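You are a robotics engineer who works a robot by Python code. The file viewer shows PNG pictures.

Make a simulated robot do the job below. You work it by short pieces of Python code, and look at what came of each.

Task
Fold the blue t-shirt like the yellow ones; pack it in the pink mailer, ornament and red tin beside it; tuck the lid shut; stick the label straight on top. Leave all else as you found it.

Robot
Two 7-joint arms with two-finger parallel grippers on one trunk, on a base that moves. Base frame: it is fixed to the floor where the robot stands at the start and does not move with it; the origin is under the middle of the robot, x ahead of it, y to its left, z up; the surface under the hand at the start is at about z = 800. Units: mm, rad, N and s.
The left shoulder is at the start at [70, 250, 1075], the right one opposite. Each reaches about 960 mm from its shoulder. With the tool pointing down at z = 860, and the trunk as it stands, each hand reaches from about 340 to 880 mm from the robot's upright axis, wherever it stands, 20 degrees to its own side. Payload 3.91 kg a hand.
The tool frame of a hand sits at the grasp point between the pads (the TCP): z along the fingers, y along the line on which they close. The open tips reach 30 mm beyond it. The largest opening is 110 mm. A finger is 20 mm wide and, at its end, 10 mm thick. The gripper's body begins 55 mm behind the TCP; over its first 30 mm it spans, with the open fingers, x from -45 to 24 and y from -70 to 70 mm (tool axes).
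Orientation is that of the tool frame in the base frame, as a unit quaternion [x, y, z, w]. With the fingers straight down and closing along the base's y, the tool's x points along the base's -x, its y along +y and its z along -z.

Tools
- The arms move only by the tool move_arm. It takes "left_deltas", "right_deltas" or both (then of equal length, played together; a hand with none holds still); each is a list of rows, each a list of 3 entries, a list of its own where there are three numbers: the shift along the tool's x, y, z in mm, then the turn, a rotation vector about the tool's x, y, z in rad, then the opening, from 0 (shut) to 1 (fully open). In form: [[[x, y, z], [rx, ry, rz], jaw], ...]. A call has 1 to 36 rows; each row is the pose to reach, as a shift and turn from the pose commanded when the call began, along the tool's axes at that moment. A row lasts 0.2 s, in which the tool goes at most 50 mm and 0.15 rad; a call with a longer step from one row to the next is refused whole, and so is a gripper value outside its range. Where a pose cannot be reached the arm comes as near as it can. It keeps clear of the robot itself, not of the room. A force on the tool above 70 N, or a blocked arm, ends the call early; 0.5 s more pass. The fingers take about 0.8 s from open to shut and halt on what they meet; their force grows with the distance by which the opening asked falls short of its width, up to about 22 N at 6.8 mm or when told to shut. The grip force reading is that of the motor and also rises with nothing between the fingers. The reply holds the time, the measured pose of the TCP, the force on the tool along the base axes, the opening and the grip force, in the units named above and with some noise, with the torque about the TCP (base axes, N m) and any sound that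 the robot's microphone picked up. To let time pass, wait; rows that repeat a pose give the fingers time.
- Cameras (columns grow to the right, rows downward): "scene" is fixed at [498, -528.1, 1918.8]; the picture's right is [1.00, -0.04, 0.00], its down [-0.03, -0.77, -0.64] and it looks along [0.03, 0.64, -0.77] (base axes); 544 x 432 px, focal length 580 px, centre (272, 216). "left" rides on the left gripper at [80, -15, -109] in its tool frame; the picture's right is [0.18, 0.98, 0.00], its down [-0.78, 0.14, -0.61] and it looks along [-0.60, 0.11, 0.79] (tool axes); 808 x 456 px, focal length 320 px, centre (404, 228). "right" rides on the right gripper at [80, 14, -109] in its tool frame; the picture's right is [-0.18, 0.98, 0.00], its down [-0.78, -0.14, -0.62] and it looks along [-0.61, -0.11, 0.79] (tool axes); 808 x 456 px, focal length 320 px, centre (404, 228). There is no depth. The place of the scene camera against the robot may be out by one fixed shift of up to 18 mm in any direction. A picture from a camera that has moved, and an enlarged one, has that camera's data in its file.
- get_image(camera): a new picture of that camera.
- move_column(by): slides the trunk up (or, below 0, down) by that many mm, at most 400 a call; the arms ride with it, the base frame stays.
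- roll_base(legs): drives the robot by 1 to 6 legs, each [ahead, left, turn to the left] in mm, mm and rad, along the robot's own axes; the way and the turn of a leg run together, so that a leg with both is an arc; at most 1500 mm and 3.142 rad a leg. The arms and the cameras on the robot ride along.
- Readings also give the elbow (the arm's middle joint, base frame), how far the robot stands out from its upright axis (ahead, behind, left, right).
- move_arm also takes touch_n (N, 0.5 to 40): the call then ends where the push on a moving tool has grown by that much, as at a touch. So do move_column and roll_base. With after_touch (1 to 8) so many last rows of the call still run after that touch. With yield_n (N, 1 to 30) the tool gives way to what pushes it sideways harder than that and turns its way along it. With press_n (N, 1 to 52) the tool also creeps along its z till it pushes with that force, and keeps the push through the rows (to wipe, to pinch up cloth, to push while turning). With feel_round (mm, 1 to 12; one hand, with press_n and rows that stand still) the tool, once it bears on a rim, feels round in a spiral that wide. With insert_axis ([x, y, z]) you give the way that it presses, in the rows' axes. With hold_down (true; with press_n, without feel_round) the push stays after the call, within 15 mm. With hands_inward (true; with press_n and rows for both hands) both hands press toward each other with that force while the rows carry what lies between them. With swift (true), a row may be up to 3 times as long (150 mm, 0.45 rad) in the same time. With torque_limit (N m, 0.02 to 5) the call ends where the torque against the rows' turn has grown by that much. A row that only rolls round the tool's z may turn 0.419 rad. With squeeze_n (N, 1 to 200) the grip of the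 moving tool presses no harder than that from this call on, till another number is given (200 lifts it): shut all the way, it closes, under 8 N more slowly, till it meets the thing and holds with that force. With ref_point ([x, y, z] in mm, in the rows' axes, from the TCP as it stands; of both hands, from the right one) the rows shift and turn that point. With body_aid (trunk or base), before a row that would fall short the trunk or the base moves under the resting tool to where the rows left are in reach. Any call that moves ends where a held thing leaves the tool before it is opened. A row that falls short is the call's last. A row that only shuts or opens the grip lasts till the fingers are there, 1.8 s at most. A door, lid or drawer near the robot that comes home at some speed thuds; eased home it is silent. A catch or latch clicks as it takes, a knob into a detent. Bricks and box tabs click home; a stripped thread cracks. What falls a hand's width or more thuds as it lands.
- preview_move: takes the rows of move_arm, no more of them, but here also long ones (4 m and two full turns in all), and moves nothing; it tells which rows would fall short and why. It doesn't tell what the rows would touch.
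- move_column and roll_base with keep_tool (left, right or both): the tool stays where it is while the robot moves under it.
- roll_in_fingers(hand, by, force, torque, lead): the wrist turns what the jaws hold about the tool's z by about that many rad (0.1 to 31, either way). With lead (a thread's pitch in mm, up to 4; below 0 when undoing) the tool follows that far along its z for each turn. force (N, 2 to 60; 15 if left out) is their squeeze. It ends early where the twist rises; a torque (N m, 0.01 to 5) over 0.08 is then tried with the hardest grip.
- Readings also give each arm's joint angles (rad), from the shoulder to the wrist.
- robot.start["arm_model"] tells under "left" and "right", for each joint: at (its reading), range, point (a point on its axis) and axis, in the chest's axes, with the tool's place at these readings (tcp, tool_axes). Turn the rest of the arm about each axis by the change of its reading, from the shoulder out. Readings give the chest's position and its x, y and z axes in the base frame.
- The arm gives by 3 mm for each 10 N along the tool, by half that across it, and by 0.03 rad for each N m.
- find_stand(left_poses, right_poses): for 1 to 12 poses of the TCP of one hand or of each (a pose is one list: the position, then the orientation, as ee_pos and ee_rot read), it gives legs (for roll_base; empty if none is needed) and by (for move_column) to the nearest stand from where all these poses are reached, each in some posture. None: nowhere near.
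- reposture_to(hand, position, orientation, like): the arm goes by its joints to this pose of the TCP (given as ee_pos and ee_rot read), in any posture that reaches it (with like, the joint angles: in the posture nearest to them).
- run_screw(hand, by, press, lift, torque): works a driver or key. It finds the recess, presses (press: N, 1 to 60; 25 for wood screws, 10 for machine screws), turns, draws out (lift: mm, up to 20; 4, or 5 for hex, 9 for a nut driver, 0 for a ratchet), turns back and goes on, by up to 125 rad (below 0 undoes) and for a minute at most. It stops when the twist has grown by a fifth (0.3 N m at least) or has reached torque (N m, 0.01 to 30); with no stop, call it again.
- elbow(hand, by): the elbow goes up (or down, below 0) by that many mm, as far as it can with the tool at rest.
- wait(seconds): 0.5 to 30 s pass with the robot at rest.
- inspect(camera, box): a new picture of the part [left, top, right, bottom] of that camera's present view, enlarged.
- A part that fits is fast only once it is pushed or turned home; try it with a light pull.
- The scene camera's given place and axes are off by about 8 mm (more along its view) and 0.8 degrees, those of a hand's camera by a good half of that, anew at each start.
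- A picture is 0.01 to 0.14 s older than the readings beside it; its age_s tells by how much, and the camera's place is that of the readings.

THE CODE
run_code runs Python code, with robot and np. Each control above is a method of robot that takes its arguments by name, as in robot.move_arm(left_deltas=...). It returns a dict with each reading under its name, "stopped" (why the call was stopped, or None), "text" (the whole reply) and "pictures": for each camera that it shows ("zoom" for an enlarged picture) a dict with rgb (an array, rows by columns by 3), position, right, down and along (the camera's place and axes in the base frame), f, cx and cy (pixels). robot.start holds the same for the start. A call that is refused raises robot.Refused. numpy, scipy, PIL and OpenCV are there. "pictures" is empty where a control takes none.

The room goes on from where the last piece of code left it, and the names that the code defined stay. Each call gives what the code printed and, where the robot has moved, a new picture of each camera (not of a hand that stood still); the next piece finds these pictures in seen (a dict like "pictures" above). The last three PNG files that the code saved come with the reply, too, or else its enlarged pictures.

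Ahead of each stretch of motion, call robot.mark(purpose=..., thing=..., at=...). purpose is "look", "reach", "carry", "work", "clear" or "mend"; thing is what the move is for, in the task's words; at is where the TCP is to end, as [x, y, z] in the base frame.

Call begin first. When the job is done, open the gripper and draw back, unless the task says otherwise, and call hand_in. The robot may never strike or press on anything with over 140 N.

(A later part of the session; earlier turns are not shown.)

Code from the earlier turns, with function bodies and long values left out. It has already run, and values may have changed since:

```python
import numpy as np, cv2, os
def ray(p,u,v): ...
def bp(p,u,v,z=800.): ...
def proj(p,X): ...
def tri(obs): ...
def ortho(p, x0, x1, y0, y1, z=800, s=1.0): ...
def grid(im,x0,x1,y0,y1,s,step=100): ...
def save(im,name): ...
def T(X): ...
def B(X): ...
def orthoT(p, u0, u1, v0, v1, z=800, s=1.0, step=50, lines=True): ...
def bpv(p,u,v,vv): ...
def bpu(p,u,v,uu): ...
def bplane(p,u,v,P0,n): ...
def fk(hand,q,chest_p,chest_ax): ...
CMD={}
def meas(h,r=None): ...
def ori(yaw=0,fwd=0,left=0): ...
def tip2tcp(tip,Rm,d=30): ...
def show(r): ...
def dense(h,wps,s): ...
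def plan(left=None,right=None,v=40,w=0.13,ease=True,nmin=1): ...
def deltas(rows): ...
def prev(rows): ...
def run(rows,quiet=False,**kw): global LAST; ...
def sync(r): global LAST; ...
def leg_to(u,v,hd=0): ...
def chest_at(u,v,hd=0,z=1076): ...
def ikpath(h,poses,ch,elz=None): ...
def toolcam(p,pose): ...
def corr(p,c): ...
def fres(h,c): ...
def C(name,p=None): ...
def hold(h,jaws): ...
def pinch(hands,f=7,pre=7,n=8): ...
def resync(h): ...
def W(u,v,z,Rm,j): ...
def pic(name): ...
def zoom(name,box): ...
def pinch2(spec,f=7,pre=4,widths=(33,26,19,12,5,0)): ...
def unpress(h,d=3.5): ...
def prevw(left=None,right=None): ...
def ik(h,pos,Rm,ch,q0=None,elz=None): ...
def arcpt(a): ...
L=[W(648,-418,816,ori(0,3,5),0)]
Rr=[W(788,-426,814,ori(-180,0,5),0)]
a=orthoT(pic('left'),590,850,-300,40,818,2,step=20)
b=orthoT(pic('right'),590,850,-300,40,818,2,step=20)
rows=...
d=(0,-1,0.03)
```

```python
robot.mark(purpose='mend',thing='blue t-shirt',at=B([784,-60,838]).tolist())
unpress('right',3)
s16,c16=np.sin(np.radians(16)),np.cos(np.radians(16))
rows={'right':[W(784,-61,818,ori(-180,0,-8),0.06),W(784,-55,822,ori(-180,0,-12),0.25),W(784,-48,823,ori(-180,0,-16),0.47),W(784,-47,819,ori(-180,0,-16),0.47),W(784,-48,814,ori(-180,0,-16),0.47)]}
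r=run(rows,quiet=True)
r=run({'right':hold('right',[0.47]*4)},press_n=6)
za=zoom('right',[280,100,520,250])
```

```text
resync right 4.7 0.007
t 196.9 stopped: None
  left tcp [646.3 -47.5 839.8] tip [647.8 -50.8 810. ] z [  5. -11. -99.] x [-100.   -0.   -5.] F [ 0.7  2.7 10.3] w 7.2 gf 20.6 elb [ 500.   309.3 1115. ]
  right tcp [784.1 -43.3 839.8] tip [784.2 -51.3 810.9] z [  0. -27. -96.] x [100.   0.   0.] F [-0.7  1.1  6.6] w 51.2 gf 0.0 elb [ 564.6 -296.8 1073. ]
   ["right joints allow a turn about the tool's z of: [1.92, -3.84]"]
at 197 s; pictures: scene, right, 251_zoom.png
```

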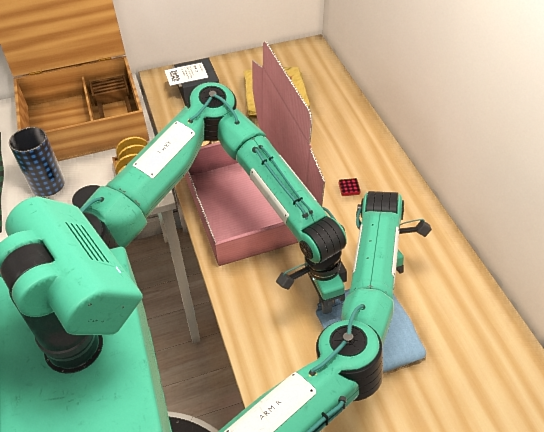

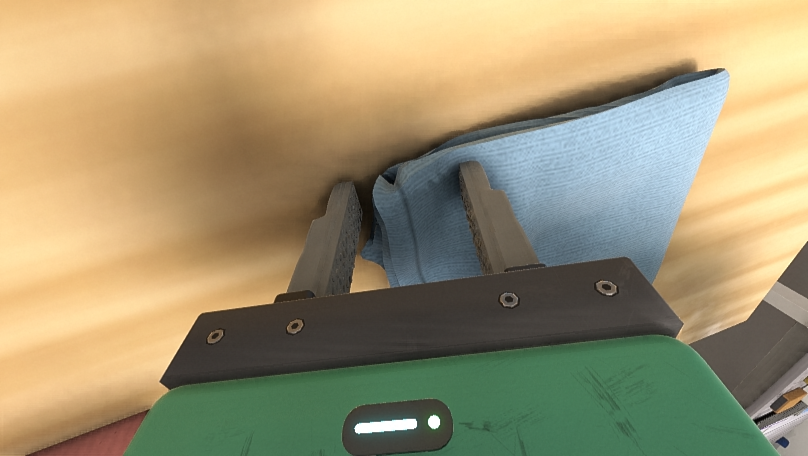

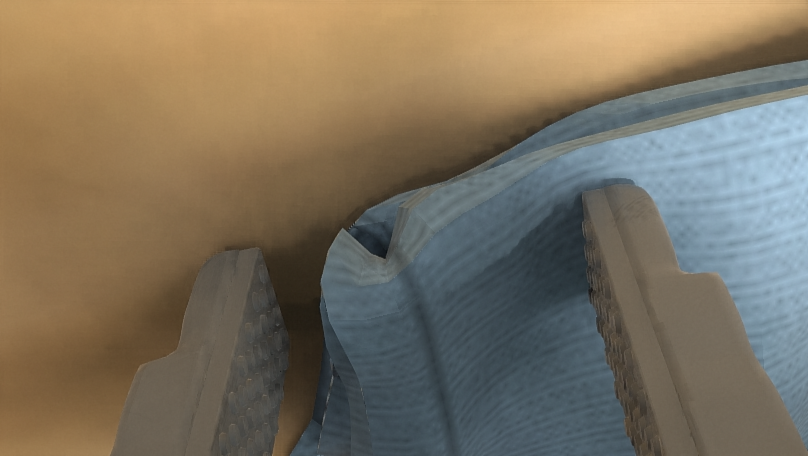

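```python
p,Rm=CMD['right'];p=T(p);rs=[]
for w in (46,40,34,28,22,16,10,0):
    ww=max(w,7);D=(51.5-ww)*c16;Dz=(51.5-max(ww,20))*c16
    rs.append((p+np.array([0,-D/2,-Dz/2*s16/c16]),Rm,w/110))
r=run({'right':rs})
za=zoom('right',[300,100,520,250])
```

```text
t 198.9 stopped: None
  left tcp [646.3 -47.6 839.8] tip [647.8 -51.  810. ] z [  5. -11. -99.] x [-100.   -0.   -5.] F [0.9 2.9 9.9] w 7.2 gf 20.6 elb [ 500.   309.3 1115. ]
  right tcp [783.2 -64.7 836.4] tip [783.4 -72.9 807.5] z [  1. -27. -96.] x [100.   0.   1.] F [-0.6  3.   8.6] w 8.8 gf 21.6 elb [ 575.  -323.7 1074.9]
   ["right joints allow a turn about the tool's z of: [1.92, -4.014]"]
at 199 s; pictures: scene, right, 254_zoom.png
```

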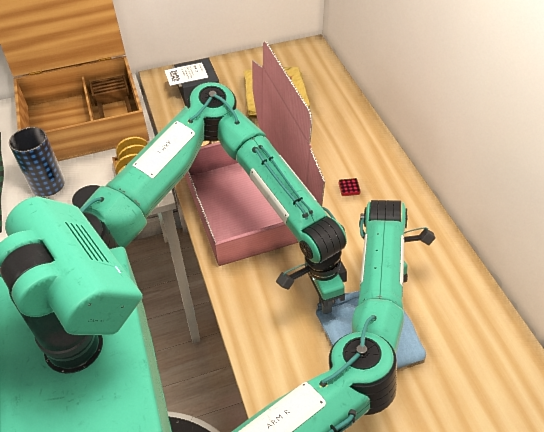

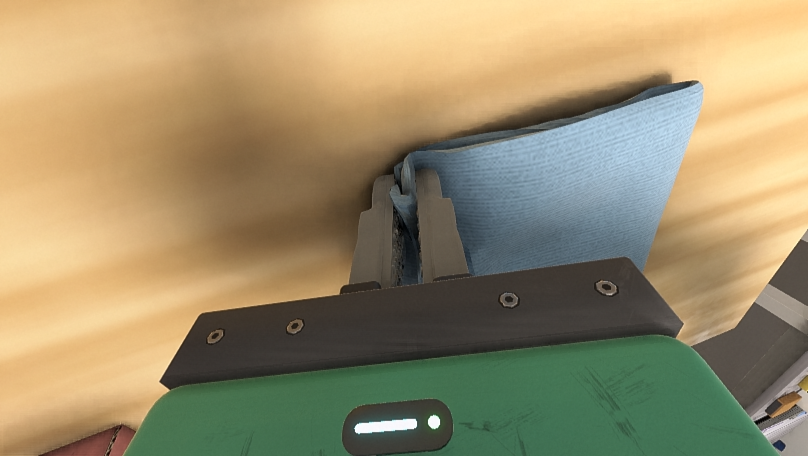

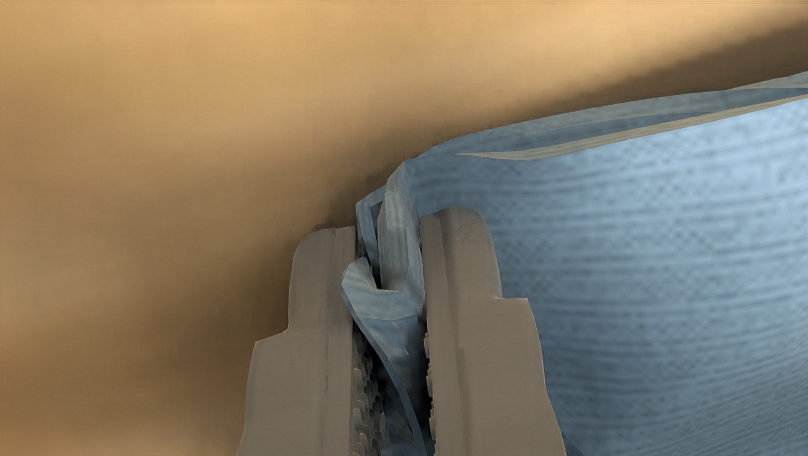

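```python
ch=chest_at(0,125)
ikpath('left',[W(493,185,1092,ori(0,29,0),0)[:2],W(493,375,1092,ori(0,29,0),0)[:2],W(493,375,990,ori(0,29,4),0)[:2],W(493,205,828,ori(0,29,8),0)[:2]],ch,1100)
ikpath('right',[W(629,178,1075,ori(-180,32,0),0)[:2],W(629,368,1075,ori(-180,32,0),0)[:2],W(629,368,973,ori(-180,32,4),0)[:2],W(629,212,826,ori(-180,32,8),0)[:2]],ch,1100)
unpress('left',3);resync('right');unpress('right',3)
L=[W(647,-51,818,ori(0,3,-6),0),W(645,-68,885,ori(0,8,-6),0)]
Rr=[W(783,-73,815,ori(-180,0,-16),0),W(781,-88,876,ori(-180,6,-13),0)]
robot.mark(purpose='carry',thing='blue t-shirt',at=B([493,205,853]).tolist())
r=run(plan(left=L,right=Rr,v=16))
za=zoom('right',[280,50,600,260]);zb=zoom('left',[220,40,540,240])
```

```text
left [ 478.5  185.  1118.2] err 0.2 q [1.74, 0.41, -1.1, 2.1, 1.46, -2.01, 1.59] elb [ 434.9  521.7 1148.3] wr [ 371.5  185.2 1290.1]
left [ 478.5  375.  1118.2] err 0.0 q [1.62, 0.93, -0.9, 2.24, 1.54, -1.96, 1.22] elb [ 319.5  688.9 1100. ] wr [ 371.4  375.  1290.2]
left [ 478.5  373.2 1016.2] err 0.0 q [1.66, 1.03, -1.27, 2.38, 1.36, -1.74, 1.27] elb [ 288.1  711.8 1099.7] wr [ 371.4  361.5 1187.7]
left [478.5 201.3 854. ] err 0.0 q [1.65, 0.45, -1.81, 2.26, 1.04, -1.62, 1.8] elb [ 435.9  535.3 1099.8] wr [ 371.4  178.2 1024.3]
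right [ 613.1  178.  1100.4] err 0.0 q [1.61, 0.12, -1.11, 1.63, -2.1, 1.94, 1.29] elb [ 467.1 -151.3 1100.4] wr [ 497.6  177.9 1267.4]
right [ 613.1  368.  1100.4] err 0.0 q [1.61, -0.38, -1.03, 1.09, -2.38, 1.9, 1.19] elb [ 432.1   43.8 1100.3] wr [ 497.6  367.9 1267.4]
right [613.1 366.2 998.4] err 0.0 q [1.63, -0.24, -1.39, 1.25, -2.13, 1.62, 1.45] elb [ 451.2   -6.8 1099.7] wr [ 497.6  354.9 1164.9]
right [613.1 208.5 851.2] err 0.0 q [1.65, 0.18, -1.8, 1.73, -2.12, 1.24, 1.74] elb [ 464.9 -173.5 1099.8] wr [ 497.6  186.  1016.6]
t 201.0 stopped: None
  left tcp [641.4 -64.4 913.5] tip [645.4 -67.6 883.9] z [ 13. -11. -99.] x [-99.  -1. -13.] F [ 0.2 -0.2 -0.6] w 6.0 gf 16.9 elb [ 496.3  304.1 1154.1]
  right tcp [778.5 -80.4 904.6] tip [781.6 -87.3 875.6] z [ 10. -23. -97.] x [99.  2. 10.] F [-0.1  0.  -0.4] w 7.8 gf 20.5 elb [ 584.2 -370.5 1122. ]
   ["left joints allow a turn about the tool's z of: [2.793, -1.571]", "right joints allow a turn about the tool's z of: [1.745, -4.014]"]
at 201 s; pictures: scene, right, left, 257_zoom.png, 258_zoom.png
```

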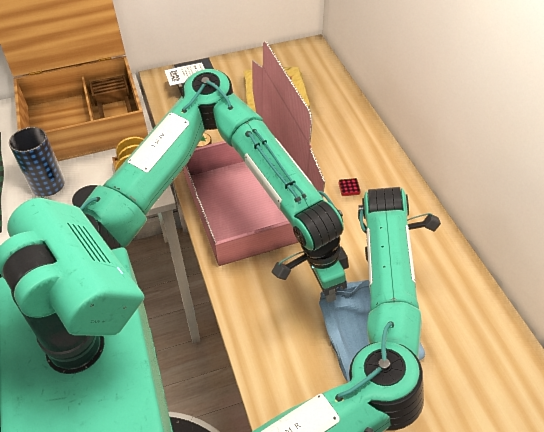

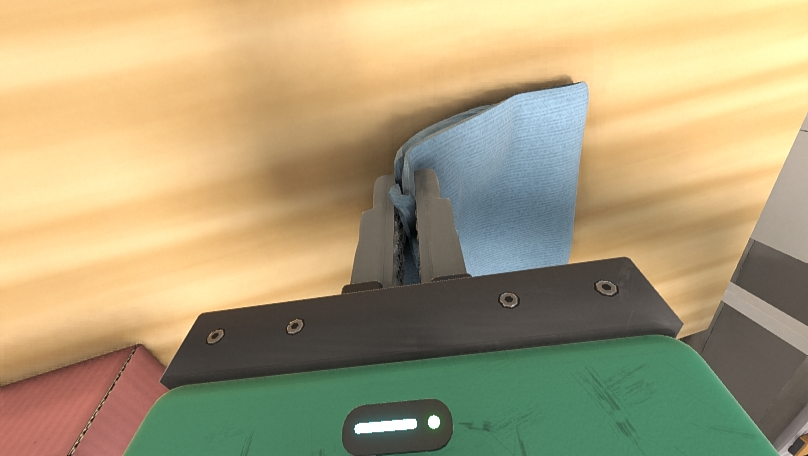

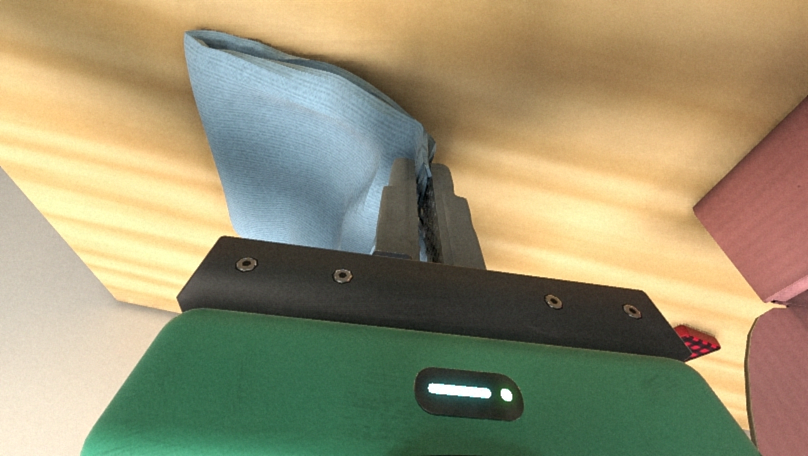

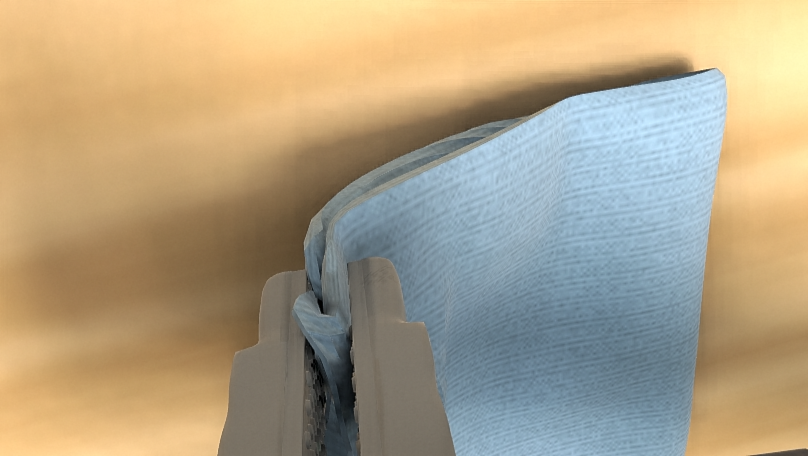

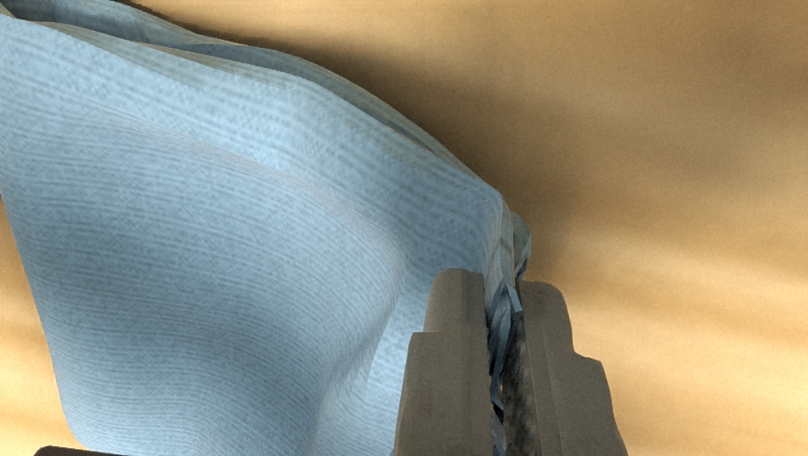

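```python
L=[W(637,-125,975,ori(0,17,-5),0),W(622,-150,1045,ori(0,26,-4),0),W(618,-150,1088,ori(0,29,-3),0)]
Rr=[W(773,-136,961,ori(-180,18,-6),0),W(758,-157,1029,ori(-180,28,0),0),W(754,-157,1072,ori(-180,32,2),0)]
rows=plan(left=L,right=Rr,v=20)
if prev(rows):
    r=run(rows)
    za=zoom('right',[280,0,600,260]);zb=zoom('left',[220,0,540,240]);zc=zoom('scene',[290,230,450,400])
```

```text
preview 14 rows: every row is in reach
t 204.7 stopped: None
  left tcp [ 603.9 -148.2 1113.8] tip [ 618.5 -149.7 1087.6] z [ 49.  -5. -87.] x [-87.  -3. -48.] F [ 1.  -0.1 -0.5] w 6.0 gf 17.4 elb [ 487.5  229.6 1282.1]
  right tcp [ 738.1 -157.5 1096.4] tip [ 753.9 -156.8 1070.9] z [ 53.   2. -85.] x [85. -2. 53.] F [-0.9  0.5 -0.1] w 7.5 gf 20.1 elb [ 554.1 -526.2 1229.9]
   ["left joints allow a turn about the tool's z of: [1.047, -0.524]", "right joints allow a turn about the tool's z of: [1.571, -4.363]"]
at 205 s; pictures: scene, right, left, 262_zoom.png, 263_zoom.png, 264_zoom.png
```

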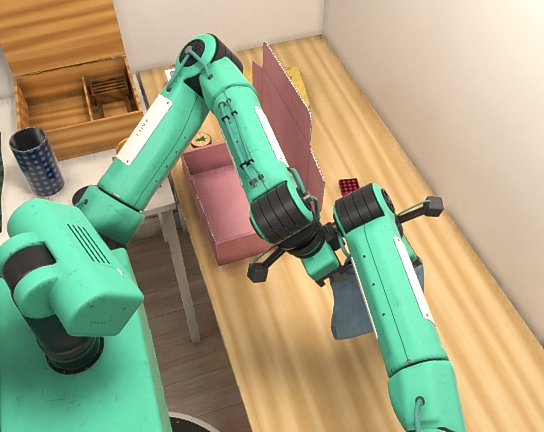

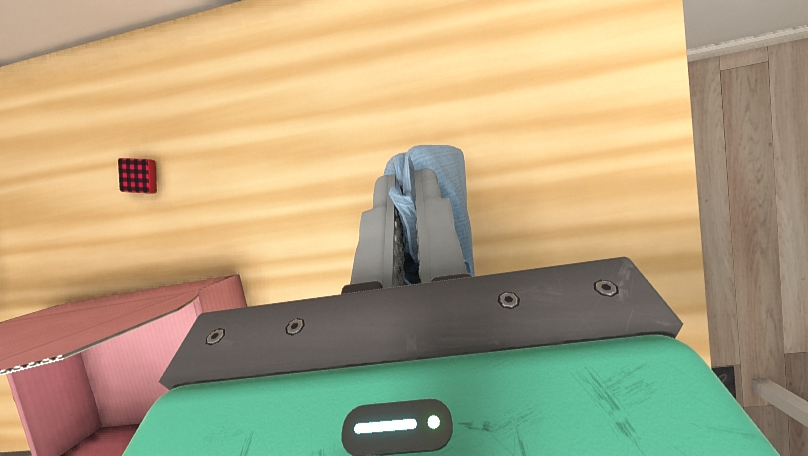

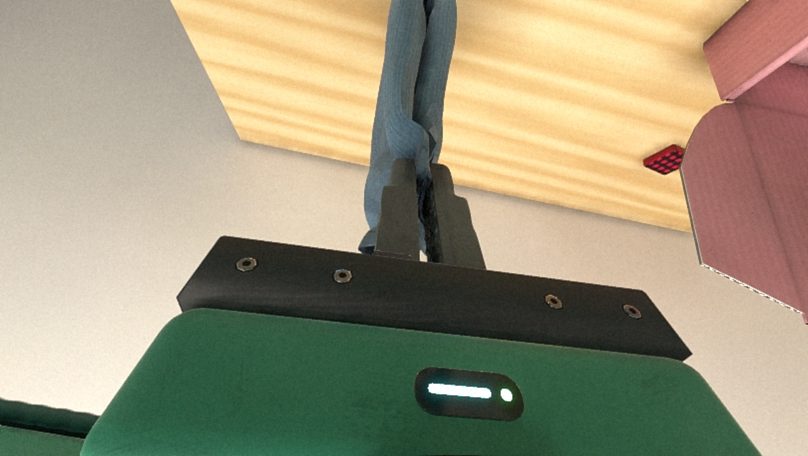

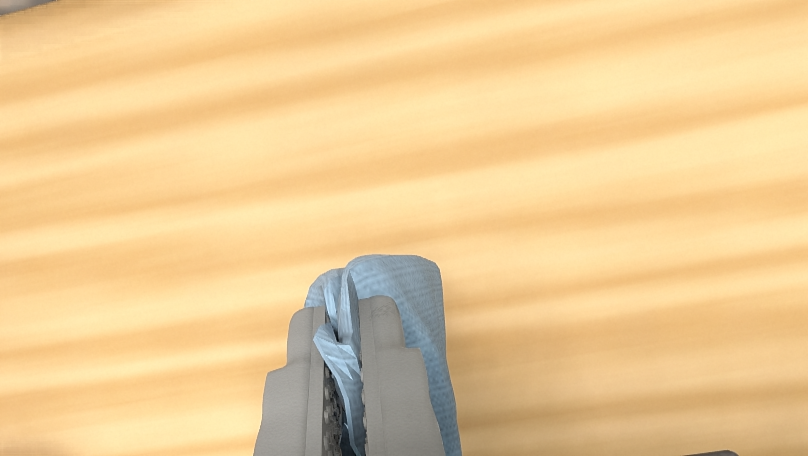

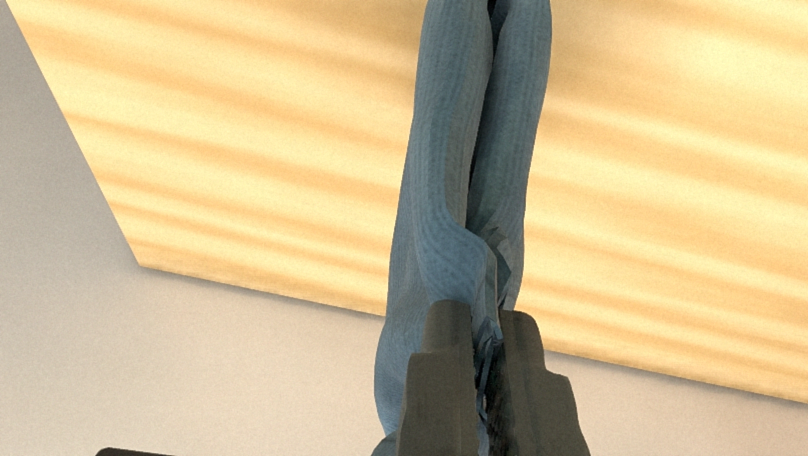

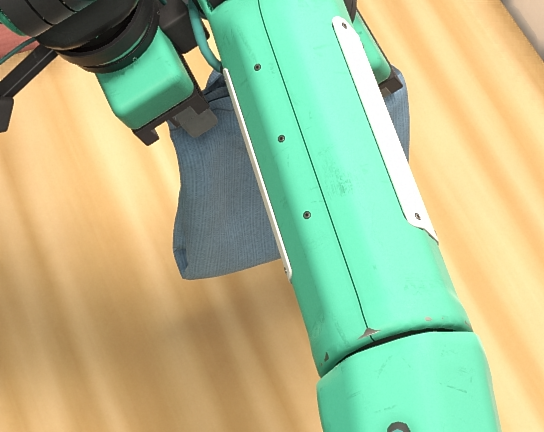

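```python
print('bottom corner',bpv(zc,184,278,-175),bpv(zc,184,278,-160))
TIN1=zoom('right',[100,145,208,206]);S3={k:pic(k) for k in ('left','right')}
zb_=bpv(zc,184,278,-175)[2]
if zb_>895:
    robot.mark(purpose='carry',thing='blue t-shirt',at=B([478,185,1114]).tolist())
    r=robot.roll_base(legs=[[-125,50,0.004],[0,280,0]]);sync(r)
    zc=zoom('scene',[170,90,350,280])
```

```text
bottom corner [ 620.8 -175.   891.4] [ 630.1 -160.   858.9]
at 205 s; pictures: 266_zoom.png
```

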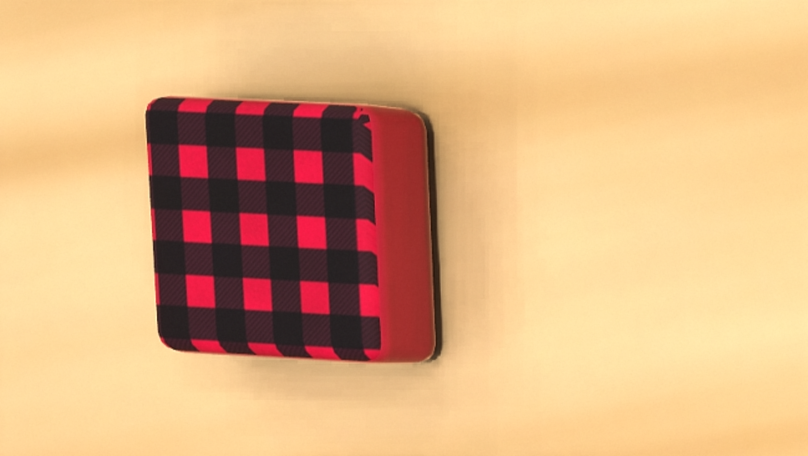

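```python
robot.mark(purpose='carry',thing='blue t-shirt',at=B([474,185,1114]).tolist())
r=robot.roll_base(legs=[[-132,50,0.004],[0,285,0]]);sync(r)
zc=zoom('scene',[170,90,350,280])
a=orthoT(pic('left'),400,720,60,520,805,2,step=20);b=orthoT(pic('right'),400,720,60,520,805,2,step=20)
save(np.hstack([a,b]),'o2.png');save(zc['rgb'],'z1.png')
```

```text
t 208.9 stopped: None
  left tcp [ 472.3  183.6 1113.9] tip [ 486.9  182.2 1087.7] z [ 49.  -5. -87.] x [-87.  -3. -48.] F [ 1.1  0.1 -0.5] w 6.0 gf 17.7 elb [ 356.7  554.9 1284.1]
  right tcp [ 606.4  173.9 1096.5] tip [ 622.3  174.8 1071.1] z [ 53.   3. -85.] x [85. -2. 53.] F [-0.5 -0.  -0.1] w 7.5 gf 20.2 elb [ 423.5 -203.3 1228.8]
  base [ -6.6 132.9   0. ] 0.08766339733312152 chest z 1073.1
at 209 s; pictures: scene, right, left, o2.png, z1.png
```

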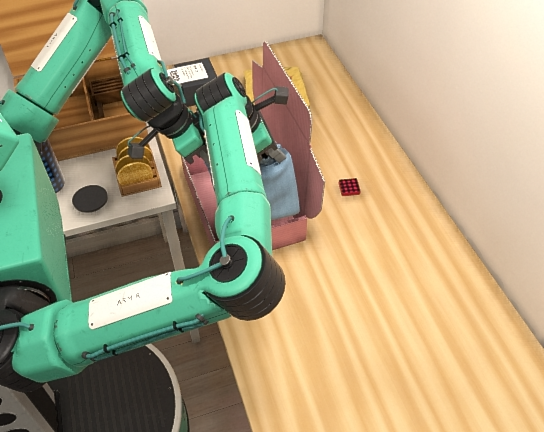

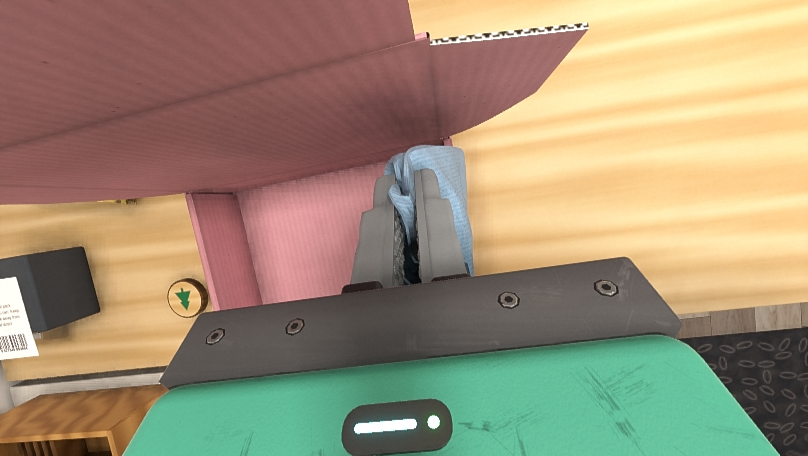

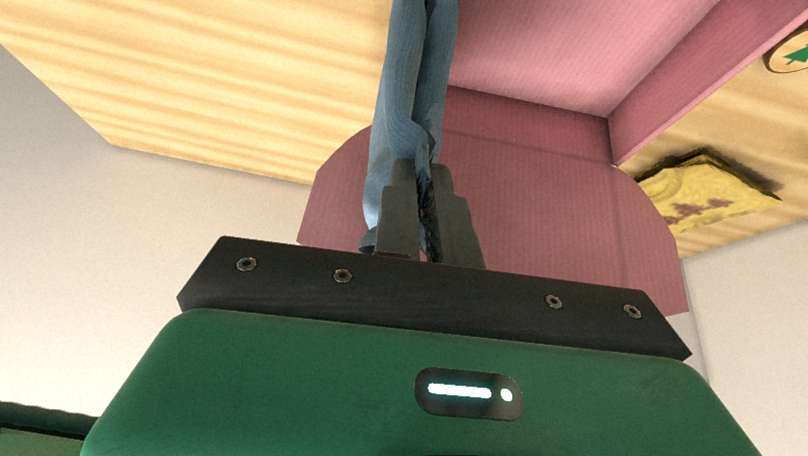

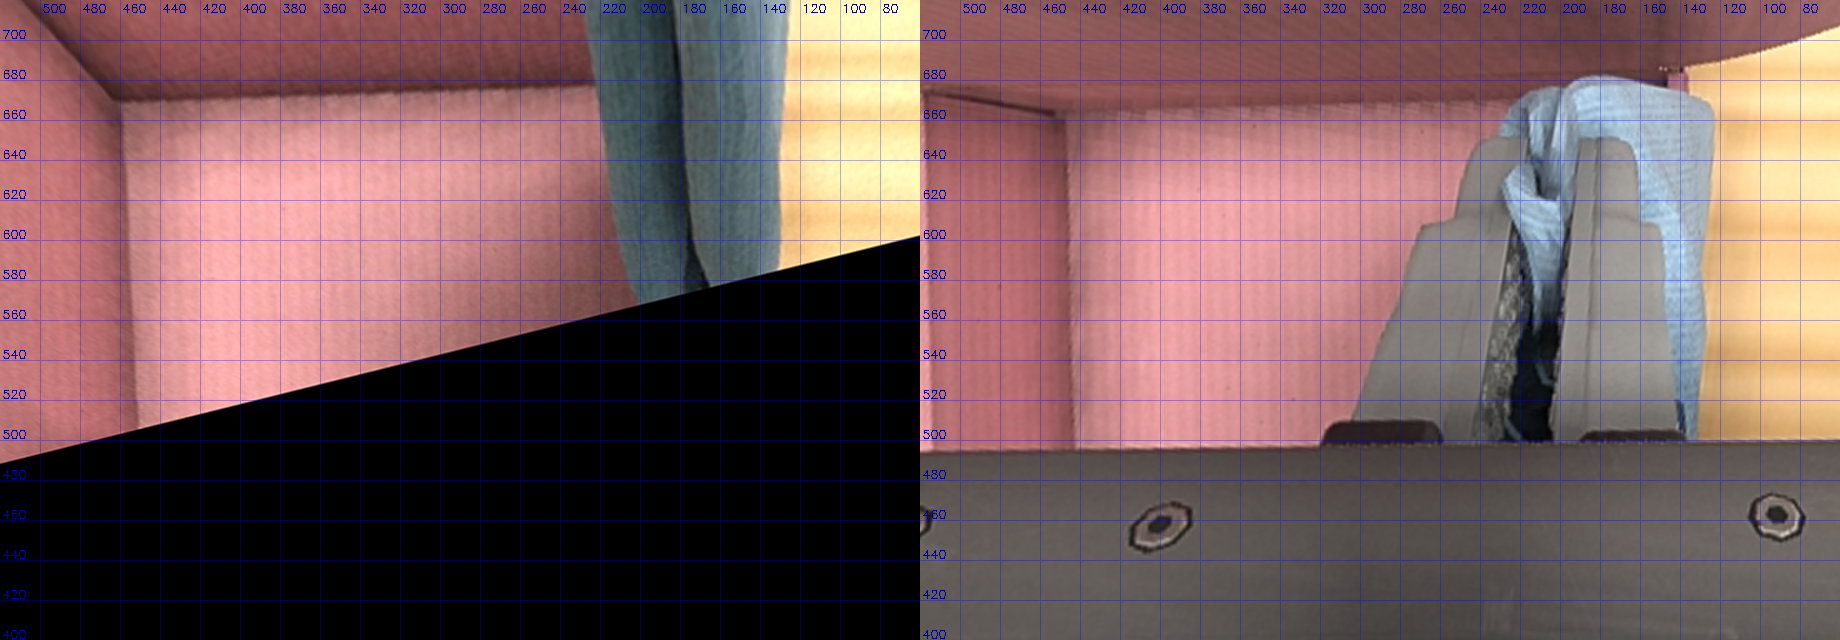

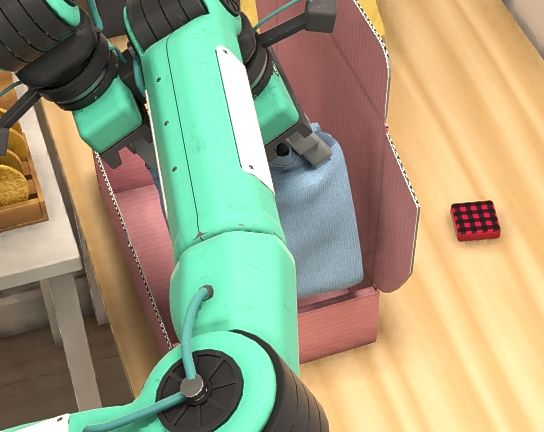

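```python
ZY3=zoom('left',[625,135,795,245])
L=[W(486,300,1086,ori(0,29,-2),0),W(486,366,1050,ori(0,29,0),0),W(486,376,1000,ori(0,29,0),0),W(491,330,945,ori(0,29,1),0),W(501,258,872,ori(0,29,2),0),W(506,226,845,ori(0,29,2),0),W(508,207,835,ori(0,29,2),0)]
Rr=[W(621,293,1069,ori(-180,33,2),0),W(621,359,1033,ori(-180,33,2),0),W(621,369,983,ori(-180,33,2),0),W(626,325,930,ori(-180,34,2),0),W(636,258,863,ori(-180,35,2),0),W(641,231,840,ori(-180,35,2),0),W(642,215,833,ori(-180,35,2),0)]
rows=plan(left=L,right=Rr,v=19)
if prev(rows):
    robot.mark(purpose='carry',thing='blue t-shirt',at=B(L[-1][0]).tolist())
    r=run(rows)
    zc=zoom('scene',[170,110,340,280]);save(zc['rgb'],'z1.png');save(ZY3['rgb'],'z2.png')
```

```text
preview 28 rows: every row is in reach
t 215.6 stopped: None
  left tcp [493.4 207.  860.7] tip [508.  208.1 834.5] z [ 49.   4. -87.] x [-87.   2. -49.] F [0.7 0.2 0.4] w 6.0 gf 18.0 elb [ 423.6  548.4 1129.1]
  right tcp [624.7 214.3 857.8] tip [641.9 215.1 833.2] z [ 57.   3. -82.] x [82. -2. 57.] F [-0.7  0.6  1. ] w 7.8 gf 20.5 elb [ 460.3 -150.6 1124. ]
   ["left joints allow a turn about the tool's z of: [0.698, -0.873]", "right joints allow a turn about the tool's z of: [1.745, -4.887]"]
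at 216 s; pictures: scene, right, left, z1.png, z2.png
```

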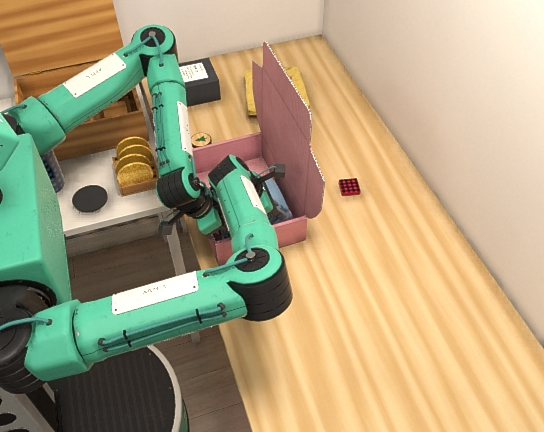

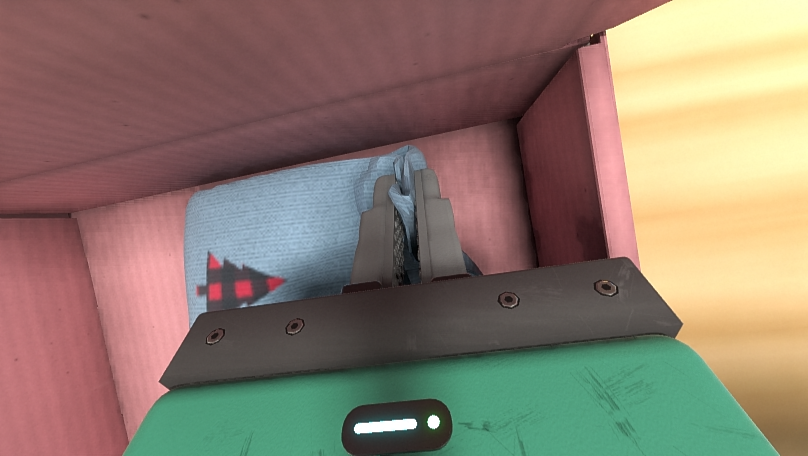

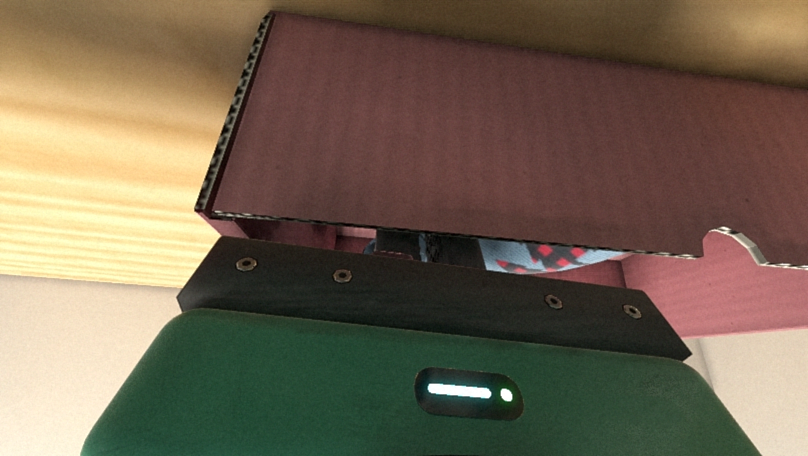

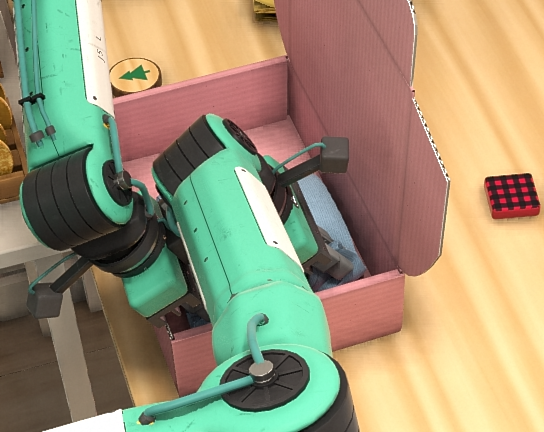

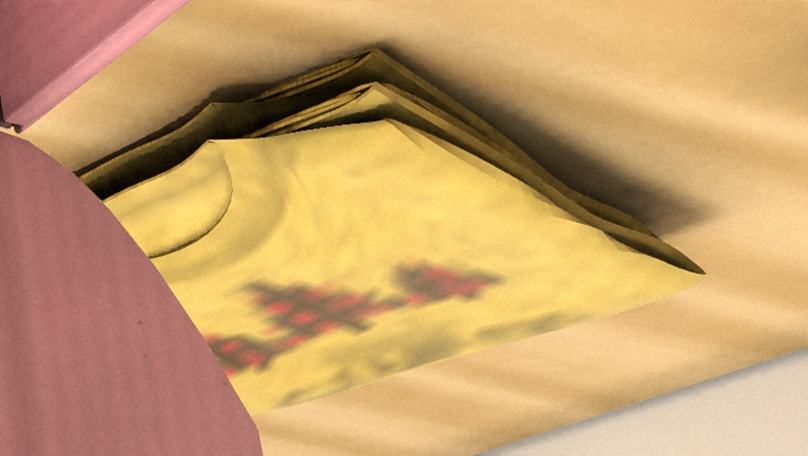

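```python
pr=pic('right')
print('floor corners',T(bp(pr,517,119,805)),T(bp(pr,76,213,805)),'wall',T(bp(pr,537,262,805)))
print('fold',T(bp(pr,188,200,822)),T(bp(pr,188,310,822)),'far edge',T(bp(pr,260,172,822)))
save(np.hstack([orthoT(pr,540,700,120,470,805,2.4,step=10)]),'o1.png')
za=zoom('right',[320,100,560,290]);save(za['rgb'],'z1.png')
```

```text
floor corners [673.2 148.4 805. ] [665.9 444.  805. ] wall [592.  148.2 805. ]
fold [658.5 343.2 822. ] [593.3 357.1 822. ] far edge [666.9 295.1 822. ]
at 216 s; pictures: o1.png, z1.png
```

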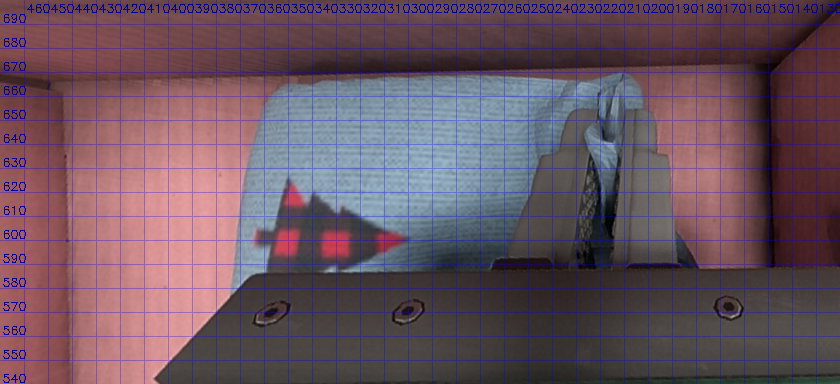

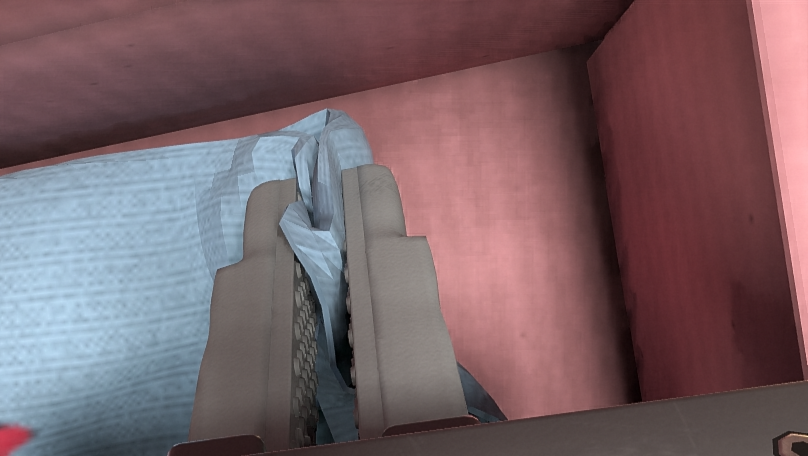

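```python
robot.mark(purpose='clear',thing='blue t-shirt',at=B([440,330,1010]).tolist())
rows={'left':[W(508,203,833,ori(0,29,2),0.0),W(508,200,832,ori(0,29,2),0.17),W(508,193,833,ori(0,29,2),0.19),W(507,187,838,ori(0,29,2),0.19),W(503,183,848,ori(0,29,2),0.19),W(497,181,862,ori(0,29,2),0.19)],
      'right':[W(642,211,831,ori(-180,35,2),0.0),W(642,207,830,ori(-180,35,2),0.18),W(642,197,831,ori(-180,35,2),0.2),W(641,187,836,ori(-180,35,2),0.2),W(637,179,846,ori(-180,35,2),0.2),W(630,176,860,ori(-180,35,2),0.2)]}
r=run(rows)
L=[W(480,190,900,ori(0,27,1),0.3),W(470,260,960,ori(0,15,0),0.5),W(480,340,985,ori(0,0,0),0.7)]
Rr=[W(612,172,900,ori(-180,33,2),0.3),W(590,120,950,ori(-175,25,4),0.5),W(580,40,975,ori(-160,12,8),0.7)]
rows=plan(left=L,right=Rr,v=34)
if prev(rows):
    r=run(rows)
    zc=zoom('scene',[170,110,340,280]);save(zc['rgb'],'z1.png')
    save(orthoT(pic('left'),430,700,120,480,822,2.4,step=20),'o1.png')
```

```text
t 218.5 stopped: None
  left tcp [481.9 181.1 887.2] tip [496.4 182.  861. ] z [ 48.   3. -87.] x [-87.   2. -48.] F [0.6 0.1 0. ] w 21.2 gf 0.0 elb [ 431.9  524.  1141.9]
  right tcp [612.8 175.1 884.5] tip [629.9 176.  859.9] z [ 57.   3. -82.] x [82. -2. 57.] F [-0.1  0.2 -0.1] w 22.2 gf 0.1 elb [ 451.1 -191.8 1146. ]
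   ["left joints allow a turn about the tool's z of: [0.698, -0.698]", "right joints allow a turn about the tool's z of: [1.745, -4.887]"]
preview 9 rows: every row is in reach
t 220.9 stopped: None
  left tcp [ 478.8  340.5 1014.6] tip [478.8 340.5 984.6] z [   0.    0. -100.] x [-100.    0.   -0.] F [ 0.5 -0.1 -0.1] w 77.2 gf 0.1 elb [ 323.4  671.2 1166.9]
  right tcp [ 573.8   35.7 1004.7] tip [580.   39.8 975.6] z [ 21.  14. -97.] x [92. 31. 24.] F [-0.2  0.2 -0.1] w 77.2 gf 0.0 elb [ 381.2 -341.  1175.9]
   ["left joints allow a turn about the tool's z of: [4.189, -1.92]", "right joints allow a turn about the tool's z of: [2.094, -3.84]"]
at 221 s; pictures: scene, right, left, z1.png, o1.png
```

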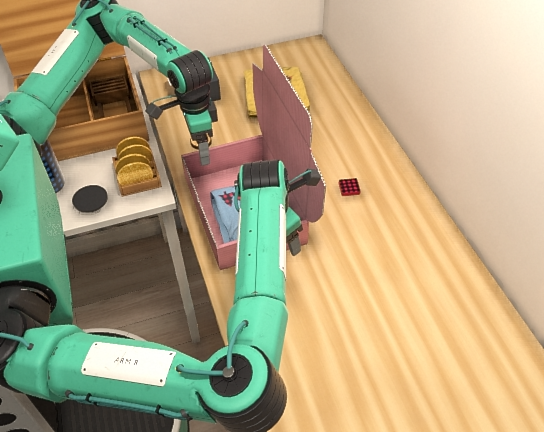

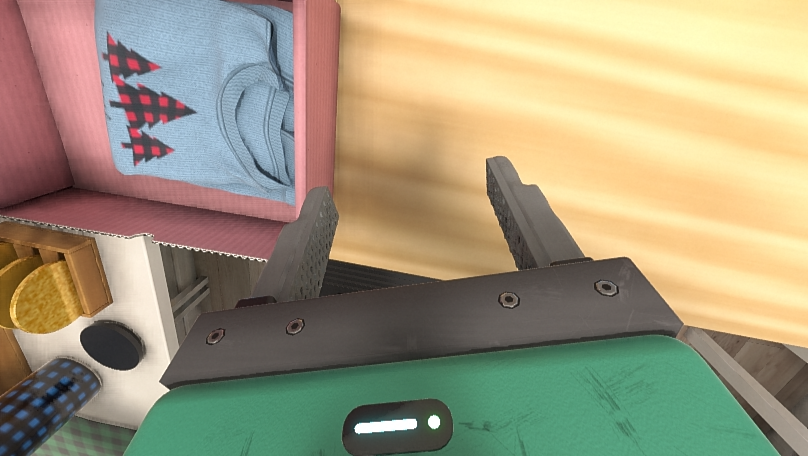

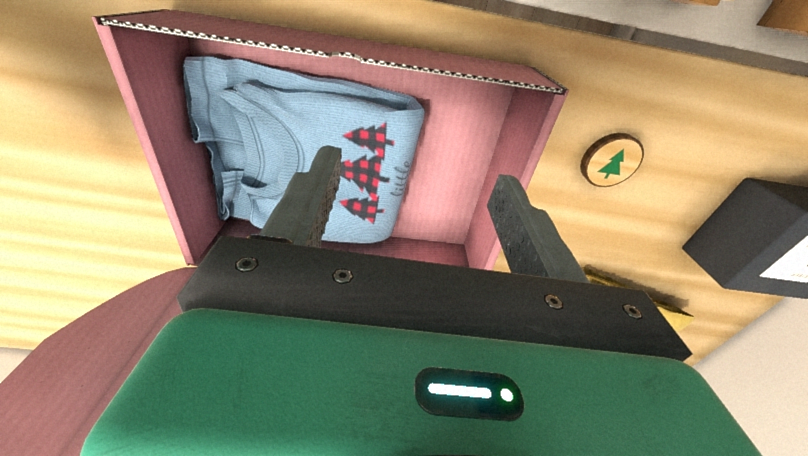

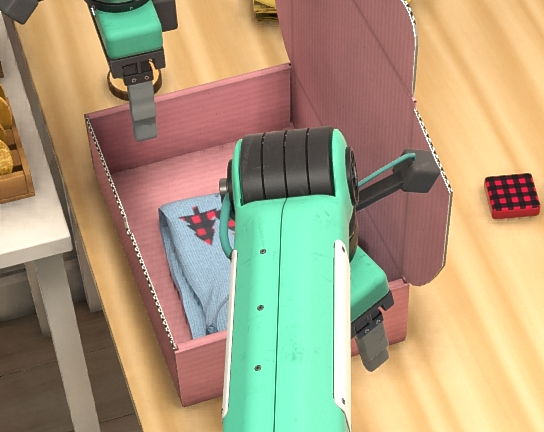

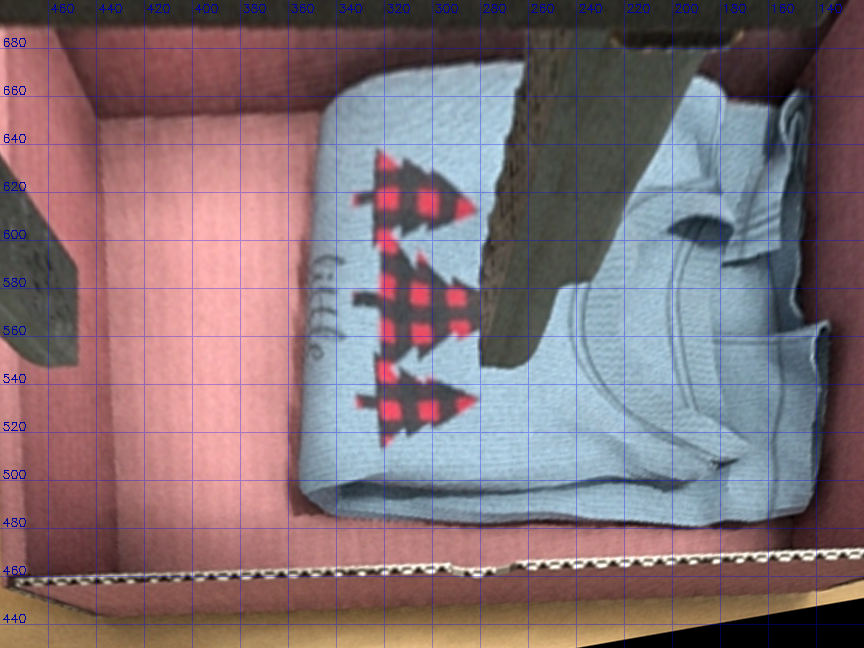

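```python
zl=zoom('left',[160,30,480,260]);zr=zoom('right',[40,0,360,230])
S4={'left':pic('left'),'right':pic('right')}
```

```text
at 221 s; pictures: 287_zoom.png, 288_zoom.png
```

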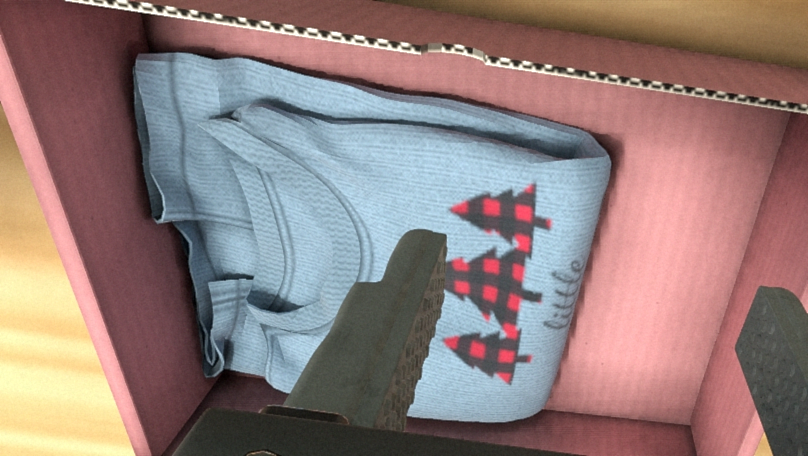

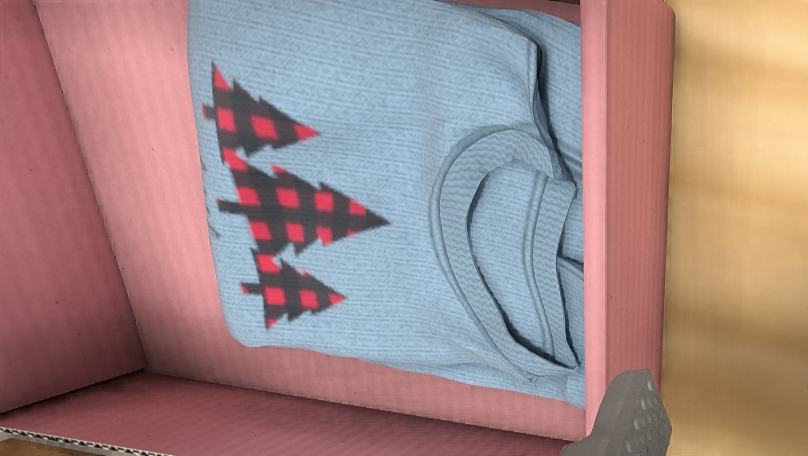

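```python
for n,a,b in [('near tree tip',(449,210),(346,297)),('far tree tip',(442,341),(319,133)),('near trunk',(551,224),(241,288)),('mid trunk',(541,297),(218,205)),('far trunk',(532,359),(203,111)),('near collar tip',(199,124),(578,368)),('far collar tip',(247,305),(575,183))]:
    X,e=tri([(zl,*a),(zr,*b)]);print(n,T(X),np.array(e).ravel())
X,e=tri([(S4['left'],100,19),(S4['right'],296,222)]);print('rim corner',T(X),e)
for z in (800,805):
    print(z,'L floor corners',T(bp(zl,148,46,z)),T(bp(zl,693,425,z)),T(bp(zl,788,115,z)),'R',T(bp(zr,148,370,z)))
for z in (810,820): print(z,'hem',T(bp(zl,137,55,z)),T(bp(zl,157,220,z)),T(bp(zl,207,376,z)),'fold',T(bp(zl,610,160,z)),T(bp(zl,545,410,z)))
for z in (878,884): print(z,'rim L',[T(bp(S4['left'],u,v,z)) for u,v in [(97,17),(567,90),(190,266)]])
```

```text
near tree tip [529.9 280.3 827.6] [-2.1 -3.6 -3.4 -3.1]
far tree tip [605.4 280.6 829.5] [-2.2 -4.  -5.6 -5. ]
near trunk [526.2 330.4 833.5] [-1.5 -2.8 -3.1 -2.3]
mid trunk [565.7 331.3 835.2] [-1.5 -2.9 -3.9 -2.9]
far trunk [606.2 331.6 833.1] [-2.  -4.1 -6.7 -5.1]
near collar tip [512.1 163.  819.4] [-3.6 -4.  -2.3 -3.3]
far collar tip [605.3 168.8 818.1] [ -7.5  -9.   -9.1 -11.7]
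rim corner [475.  130.1 864.2] [array([28.3, 27.6]), array([ 8.2, 18.2])]
800 L floor corners [489.  137.8 800. ] [667.8 450.1 800. ] [467.  437.6 800. ] R [450.8 434.9 800. ]
805 L floor corners [487.7 140.6 805. ] [663.7 448.1 805. ] [466.  435.8 805. ] R [453.5 428.8 805. ]
810 hem [491.  137.7 810. ] [571.1 128.9 810. ] [673.2 136.5 810. ] fold [499.9 355.8 810. ] [663.9 347.9 810. ]
820 hem [488.1 143.5 820. ] [565.7 135.  820. ] [664.5 142.3 820. ] fold [496.8 354.7 820. ] [655.6 347.  820. ]
878 rim L [array([456.4, 126.1, 878. ]), array([445.8, 448.5, 878. ]), array([686.6, 131.6, 878. ])]
884 rim L [array([455.1, 130.8, 884. ]), array([444.7, 445.3, 884. ]), array([679.6, 136.2, 884. ])]
at 221 s; pictures: none, as the robot has not moved
```

```python
zo=zoom('left',[560,115,668,205]);save(zo['rgb'],'z1.png')
def fit_disc(p,pts,z):
    P=np.array([T(bp(p,u,v,z))[:2] for u,v in pts]);A=np.c_[2*P,np.ones(len(P))];s=np.linalg.lstsq(A,(P**2).sum(1),rcond=None)[0]
    return s[:2],2*np.sqrt(s[2]+s[0]**2+s[1]**2)
zs=zoom('scene',[320,165,380,210]);save(zs['rgb'],'z2.png')
for z in (815,820):
    print(z,[T(bp(TIN1,u,v,z))[:2] for u,v in [(146,97),(372,103),(381,362),(158,351)]])
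print('bottom',[T(bp(TIN1,u,v,802))[:2] for u,v in [(430,110),(438,362)]])
```

```text
815 [array([873.8, 277. ]), array([864. , 228.9]), array([815.8, 240.3]), array([826. , 288.3])]
820 [array([872.3, 271.6]), array([862.6, 224. ]), array([815. , 235.3]), array([825.1, 282.7])]
bottom [array([863.9, 229.4]), array([815.7, 240.8])]
at 221 s; pictures: z1.png, z2.png
```

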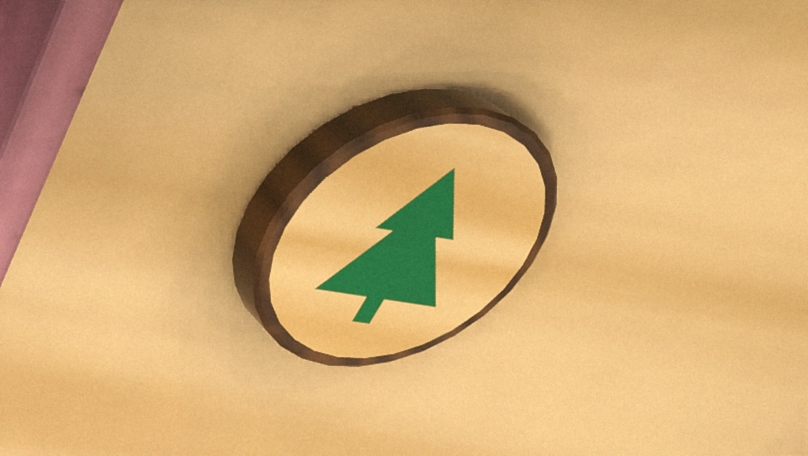

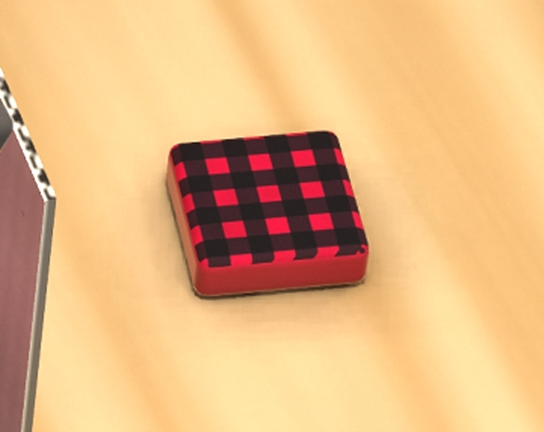

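```python
top=[(255,290),(290,200),(450,107),(530,125),(556,195),(500,295),(350,366),(275,338)]
bot=[(233,260),(260,178),(330,115),(430,89)]
for z in (810,814): print(z,fit_disc(zo,top,z))
c,dia=fit_disc(zo,top,812)
print([np.round(np.linalg.norm(T(bp(zo,u,v,803))[:2]-c)*2,1) for u,v in bot])
L=[W(505,480,950,ori(-50,0,0),0.75),W(c[0],c[1],862,ori(-90,0,0),0.75)]
rows=plan(left=L,v=40)
if prev(rows):
    robot.mark(purpose='reach',thing='ornament',at=B([c[0],c[1],836]).tolist())
    r=run(rows)
    save(orthoT(pic('left'),c[0]-70,c[0]+70,c[1]-70,c[1]+70,812,4,step=10),'o1.png')
```

```text
810 (array([519.1, 569.7]), np.float64(59.71169894761891))
814 (array([517.6, 566.5]), np.float64(58.95480614069911))
[np.float64(60.7), np.float64(63.4), np.float64(63.6), np.float64(60.1)]
preview 15 rows: every row is in reach
t 224.3 stopped: None
  left tcp [517.  569.2 891.4] tip [516.9 569.2 861.4] z [  -0.    0. -100.] x [  0. 100.   0.] F [ 0.5 -0.5 -0.3] w 83.2 gf 0.1 elb [ 193.7  760.5 1083. ]
  right tcp [ 573.8   35.9 1004.6] tip [580.1  39.9 975.5] z [ 21.  13. -97.] x [92. 31. 24.] F [-0.4  0.1 -0.1] w 77.2 gf 0.1 elb [ 381.2 -340.7 1177.1]
   ["left joints allow a turn about the tool's z of: [1.92, -3.84]"]
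at 224 s; pictures: scene, left, o1.png
```

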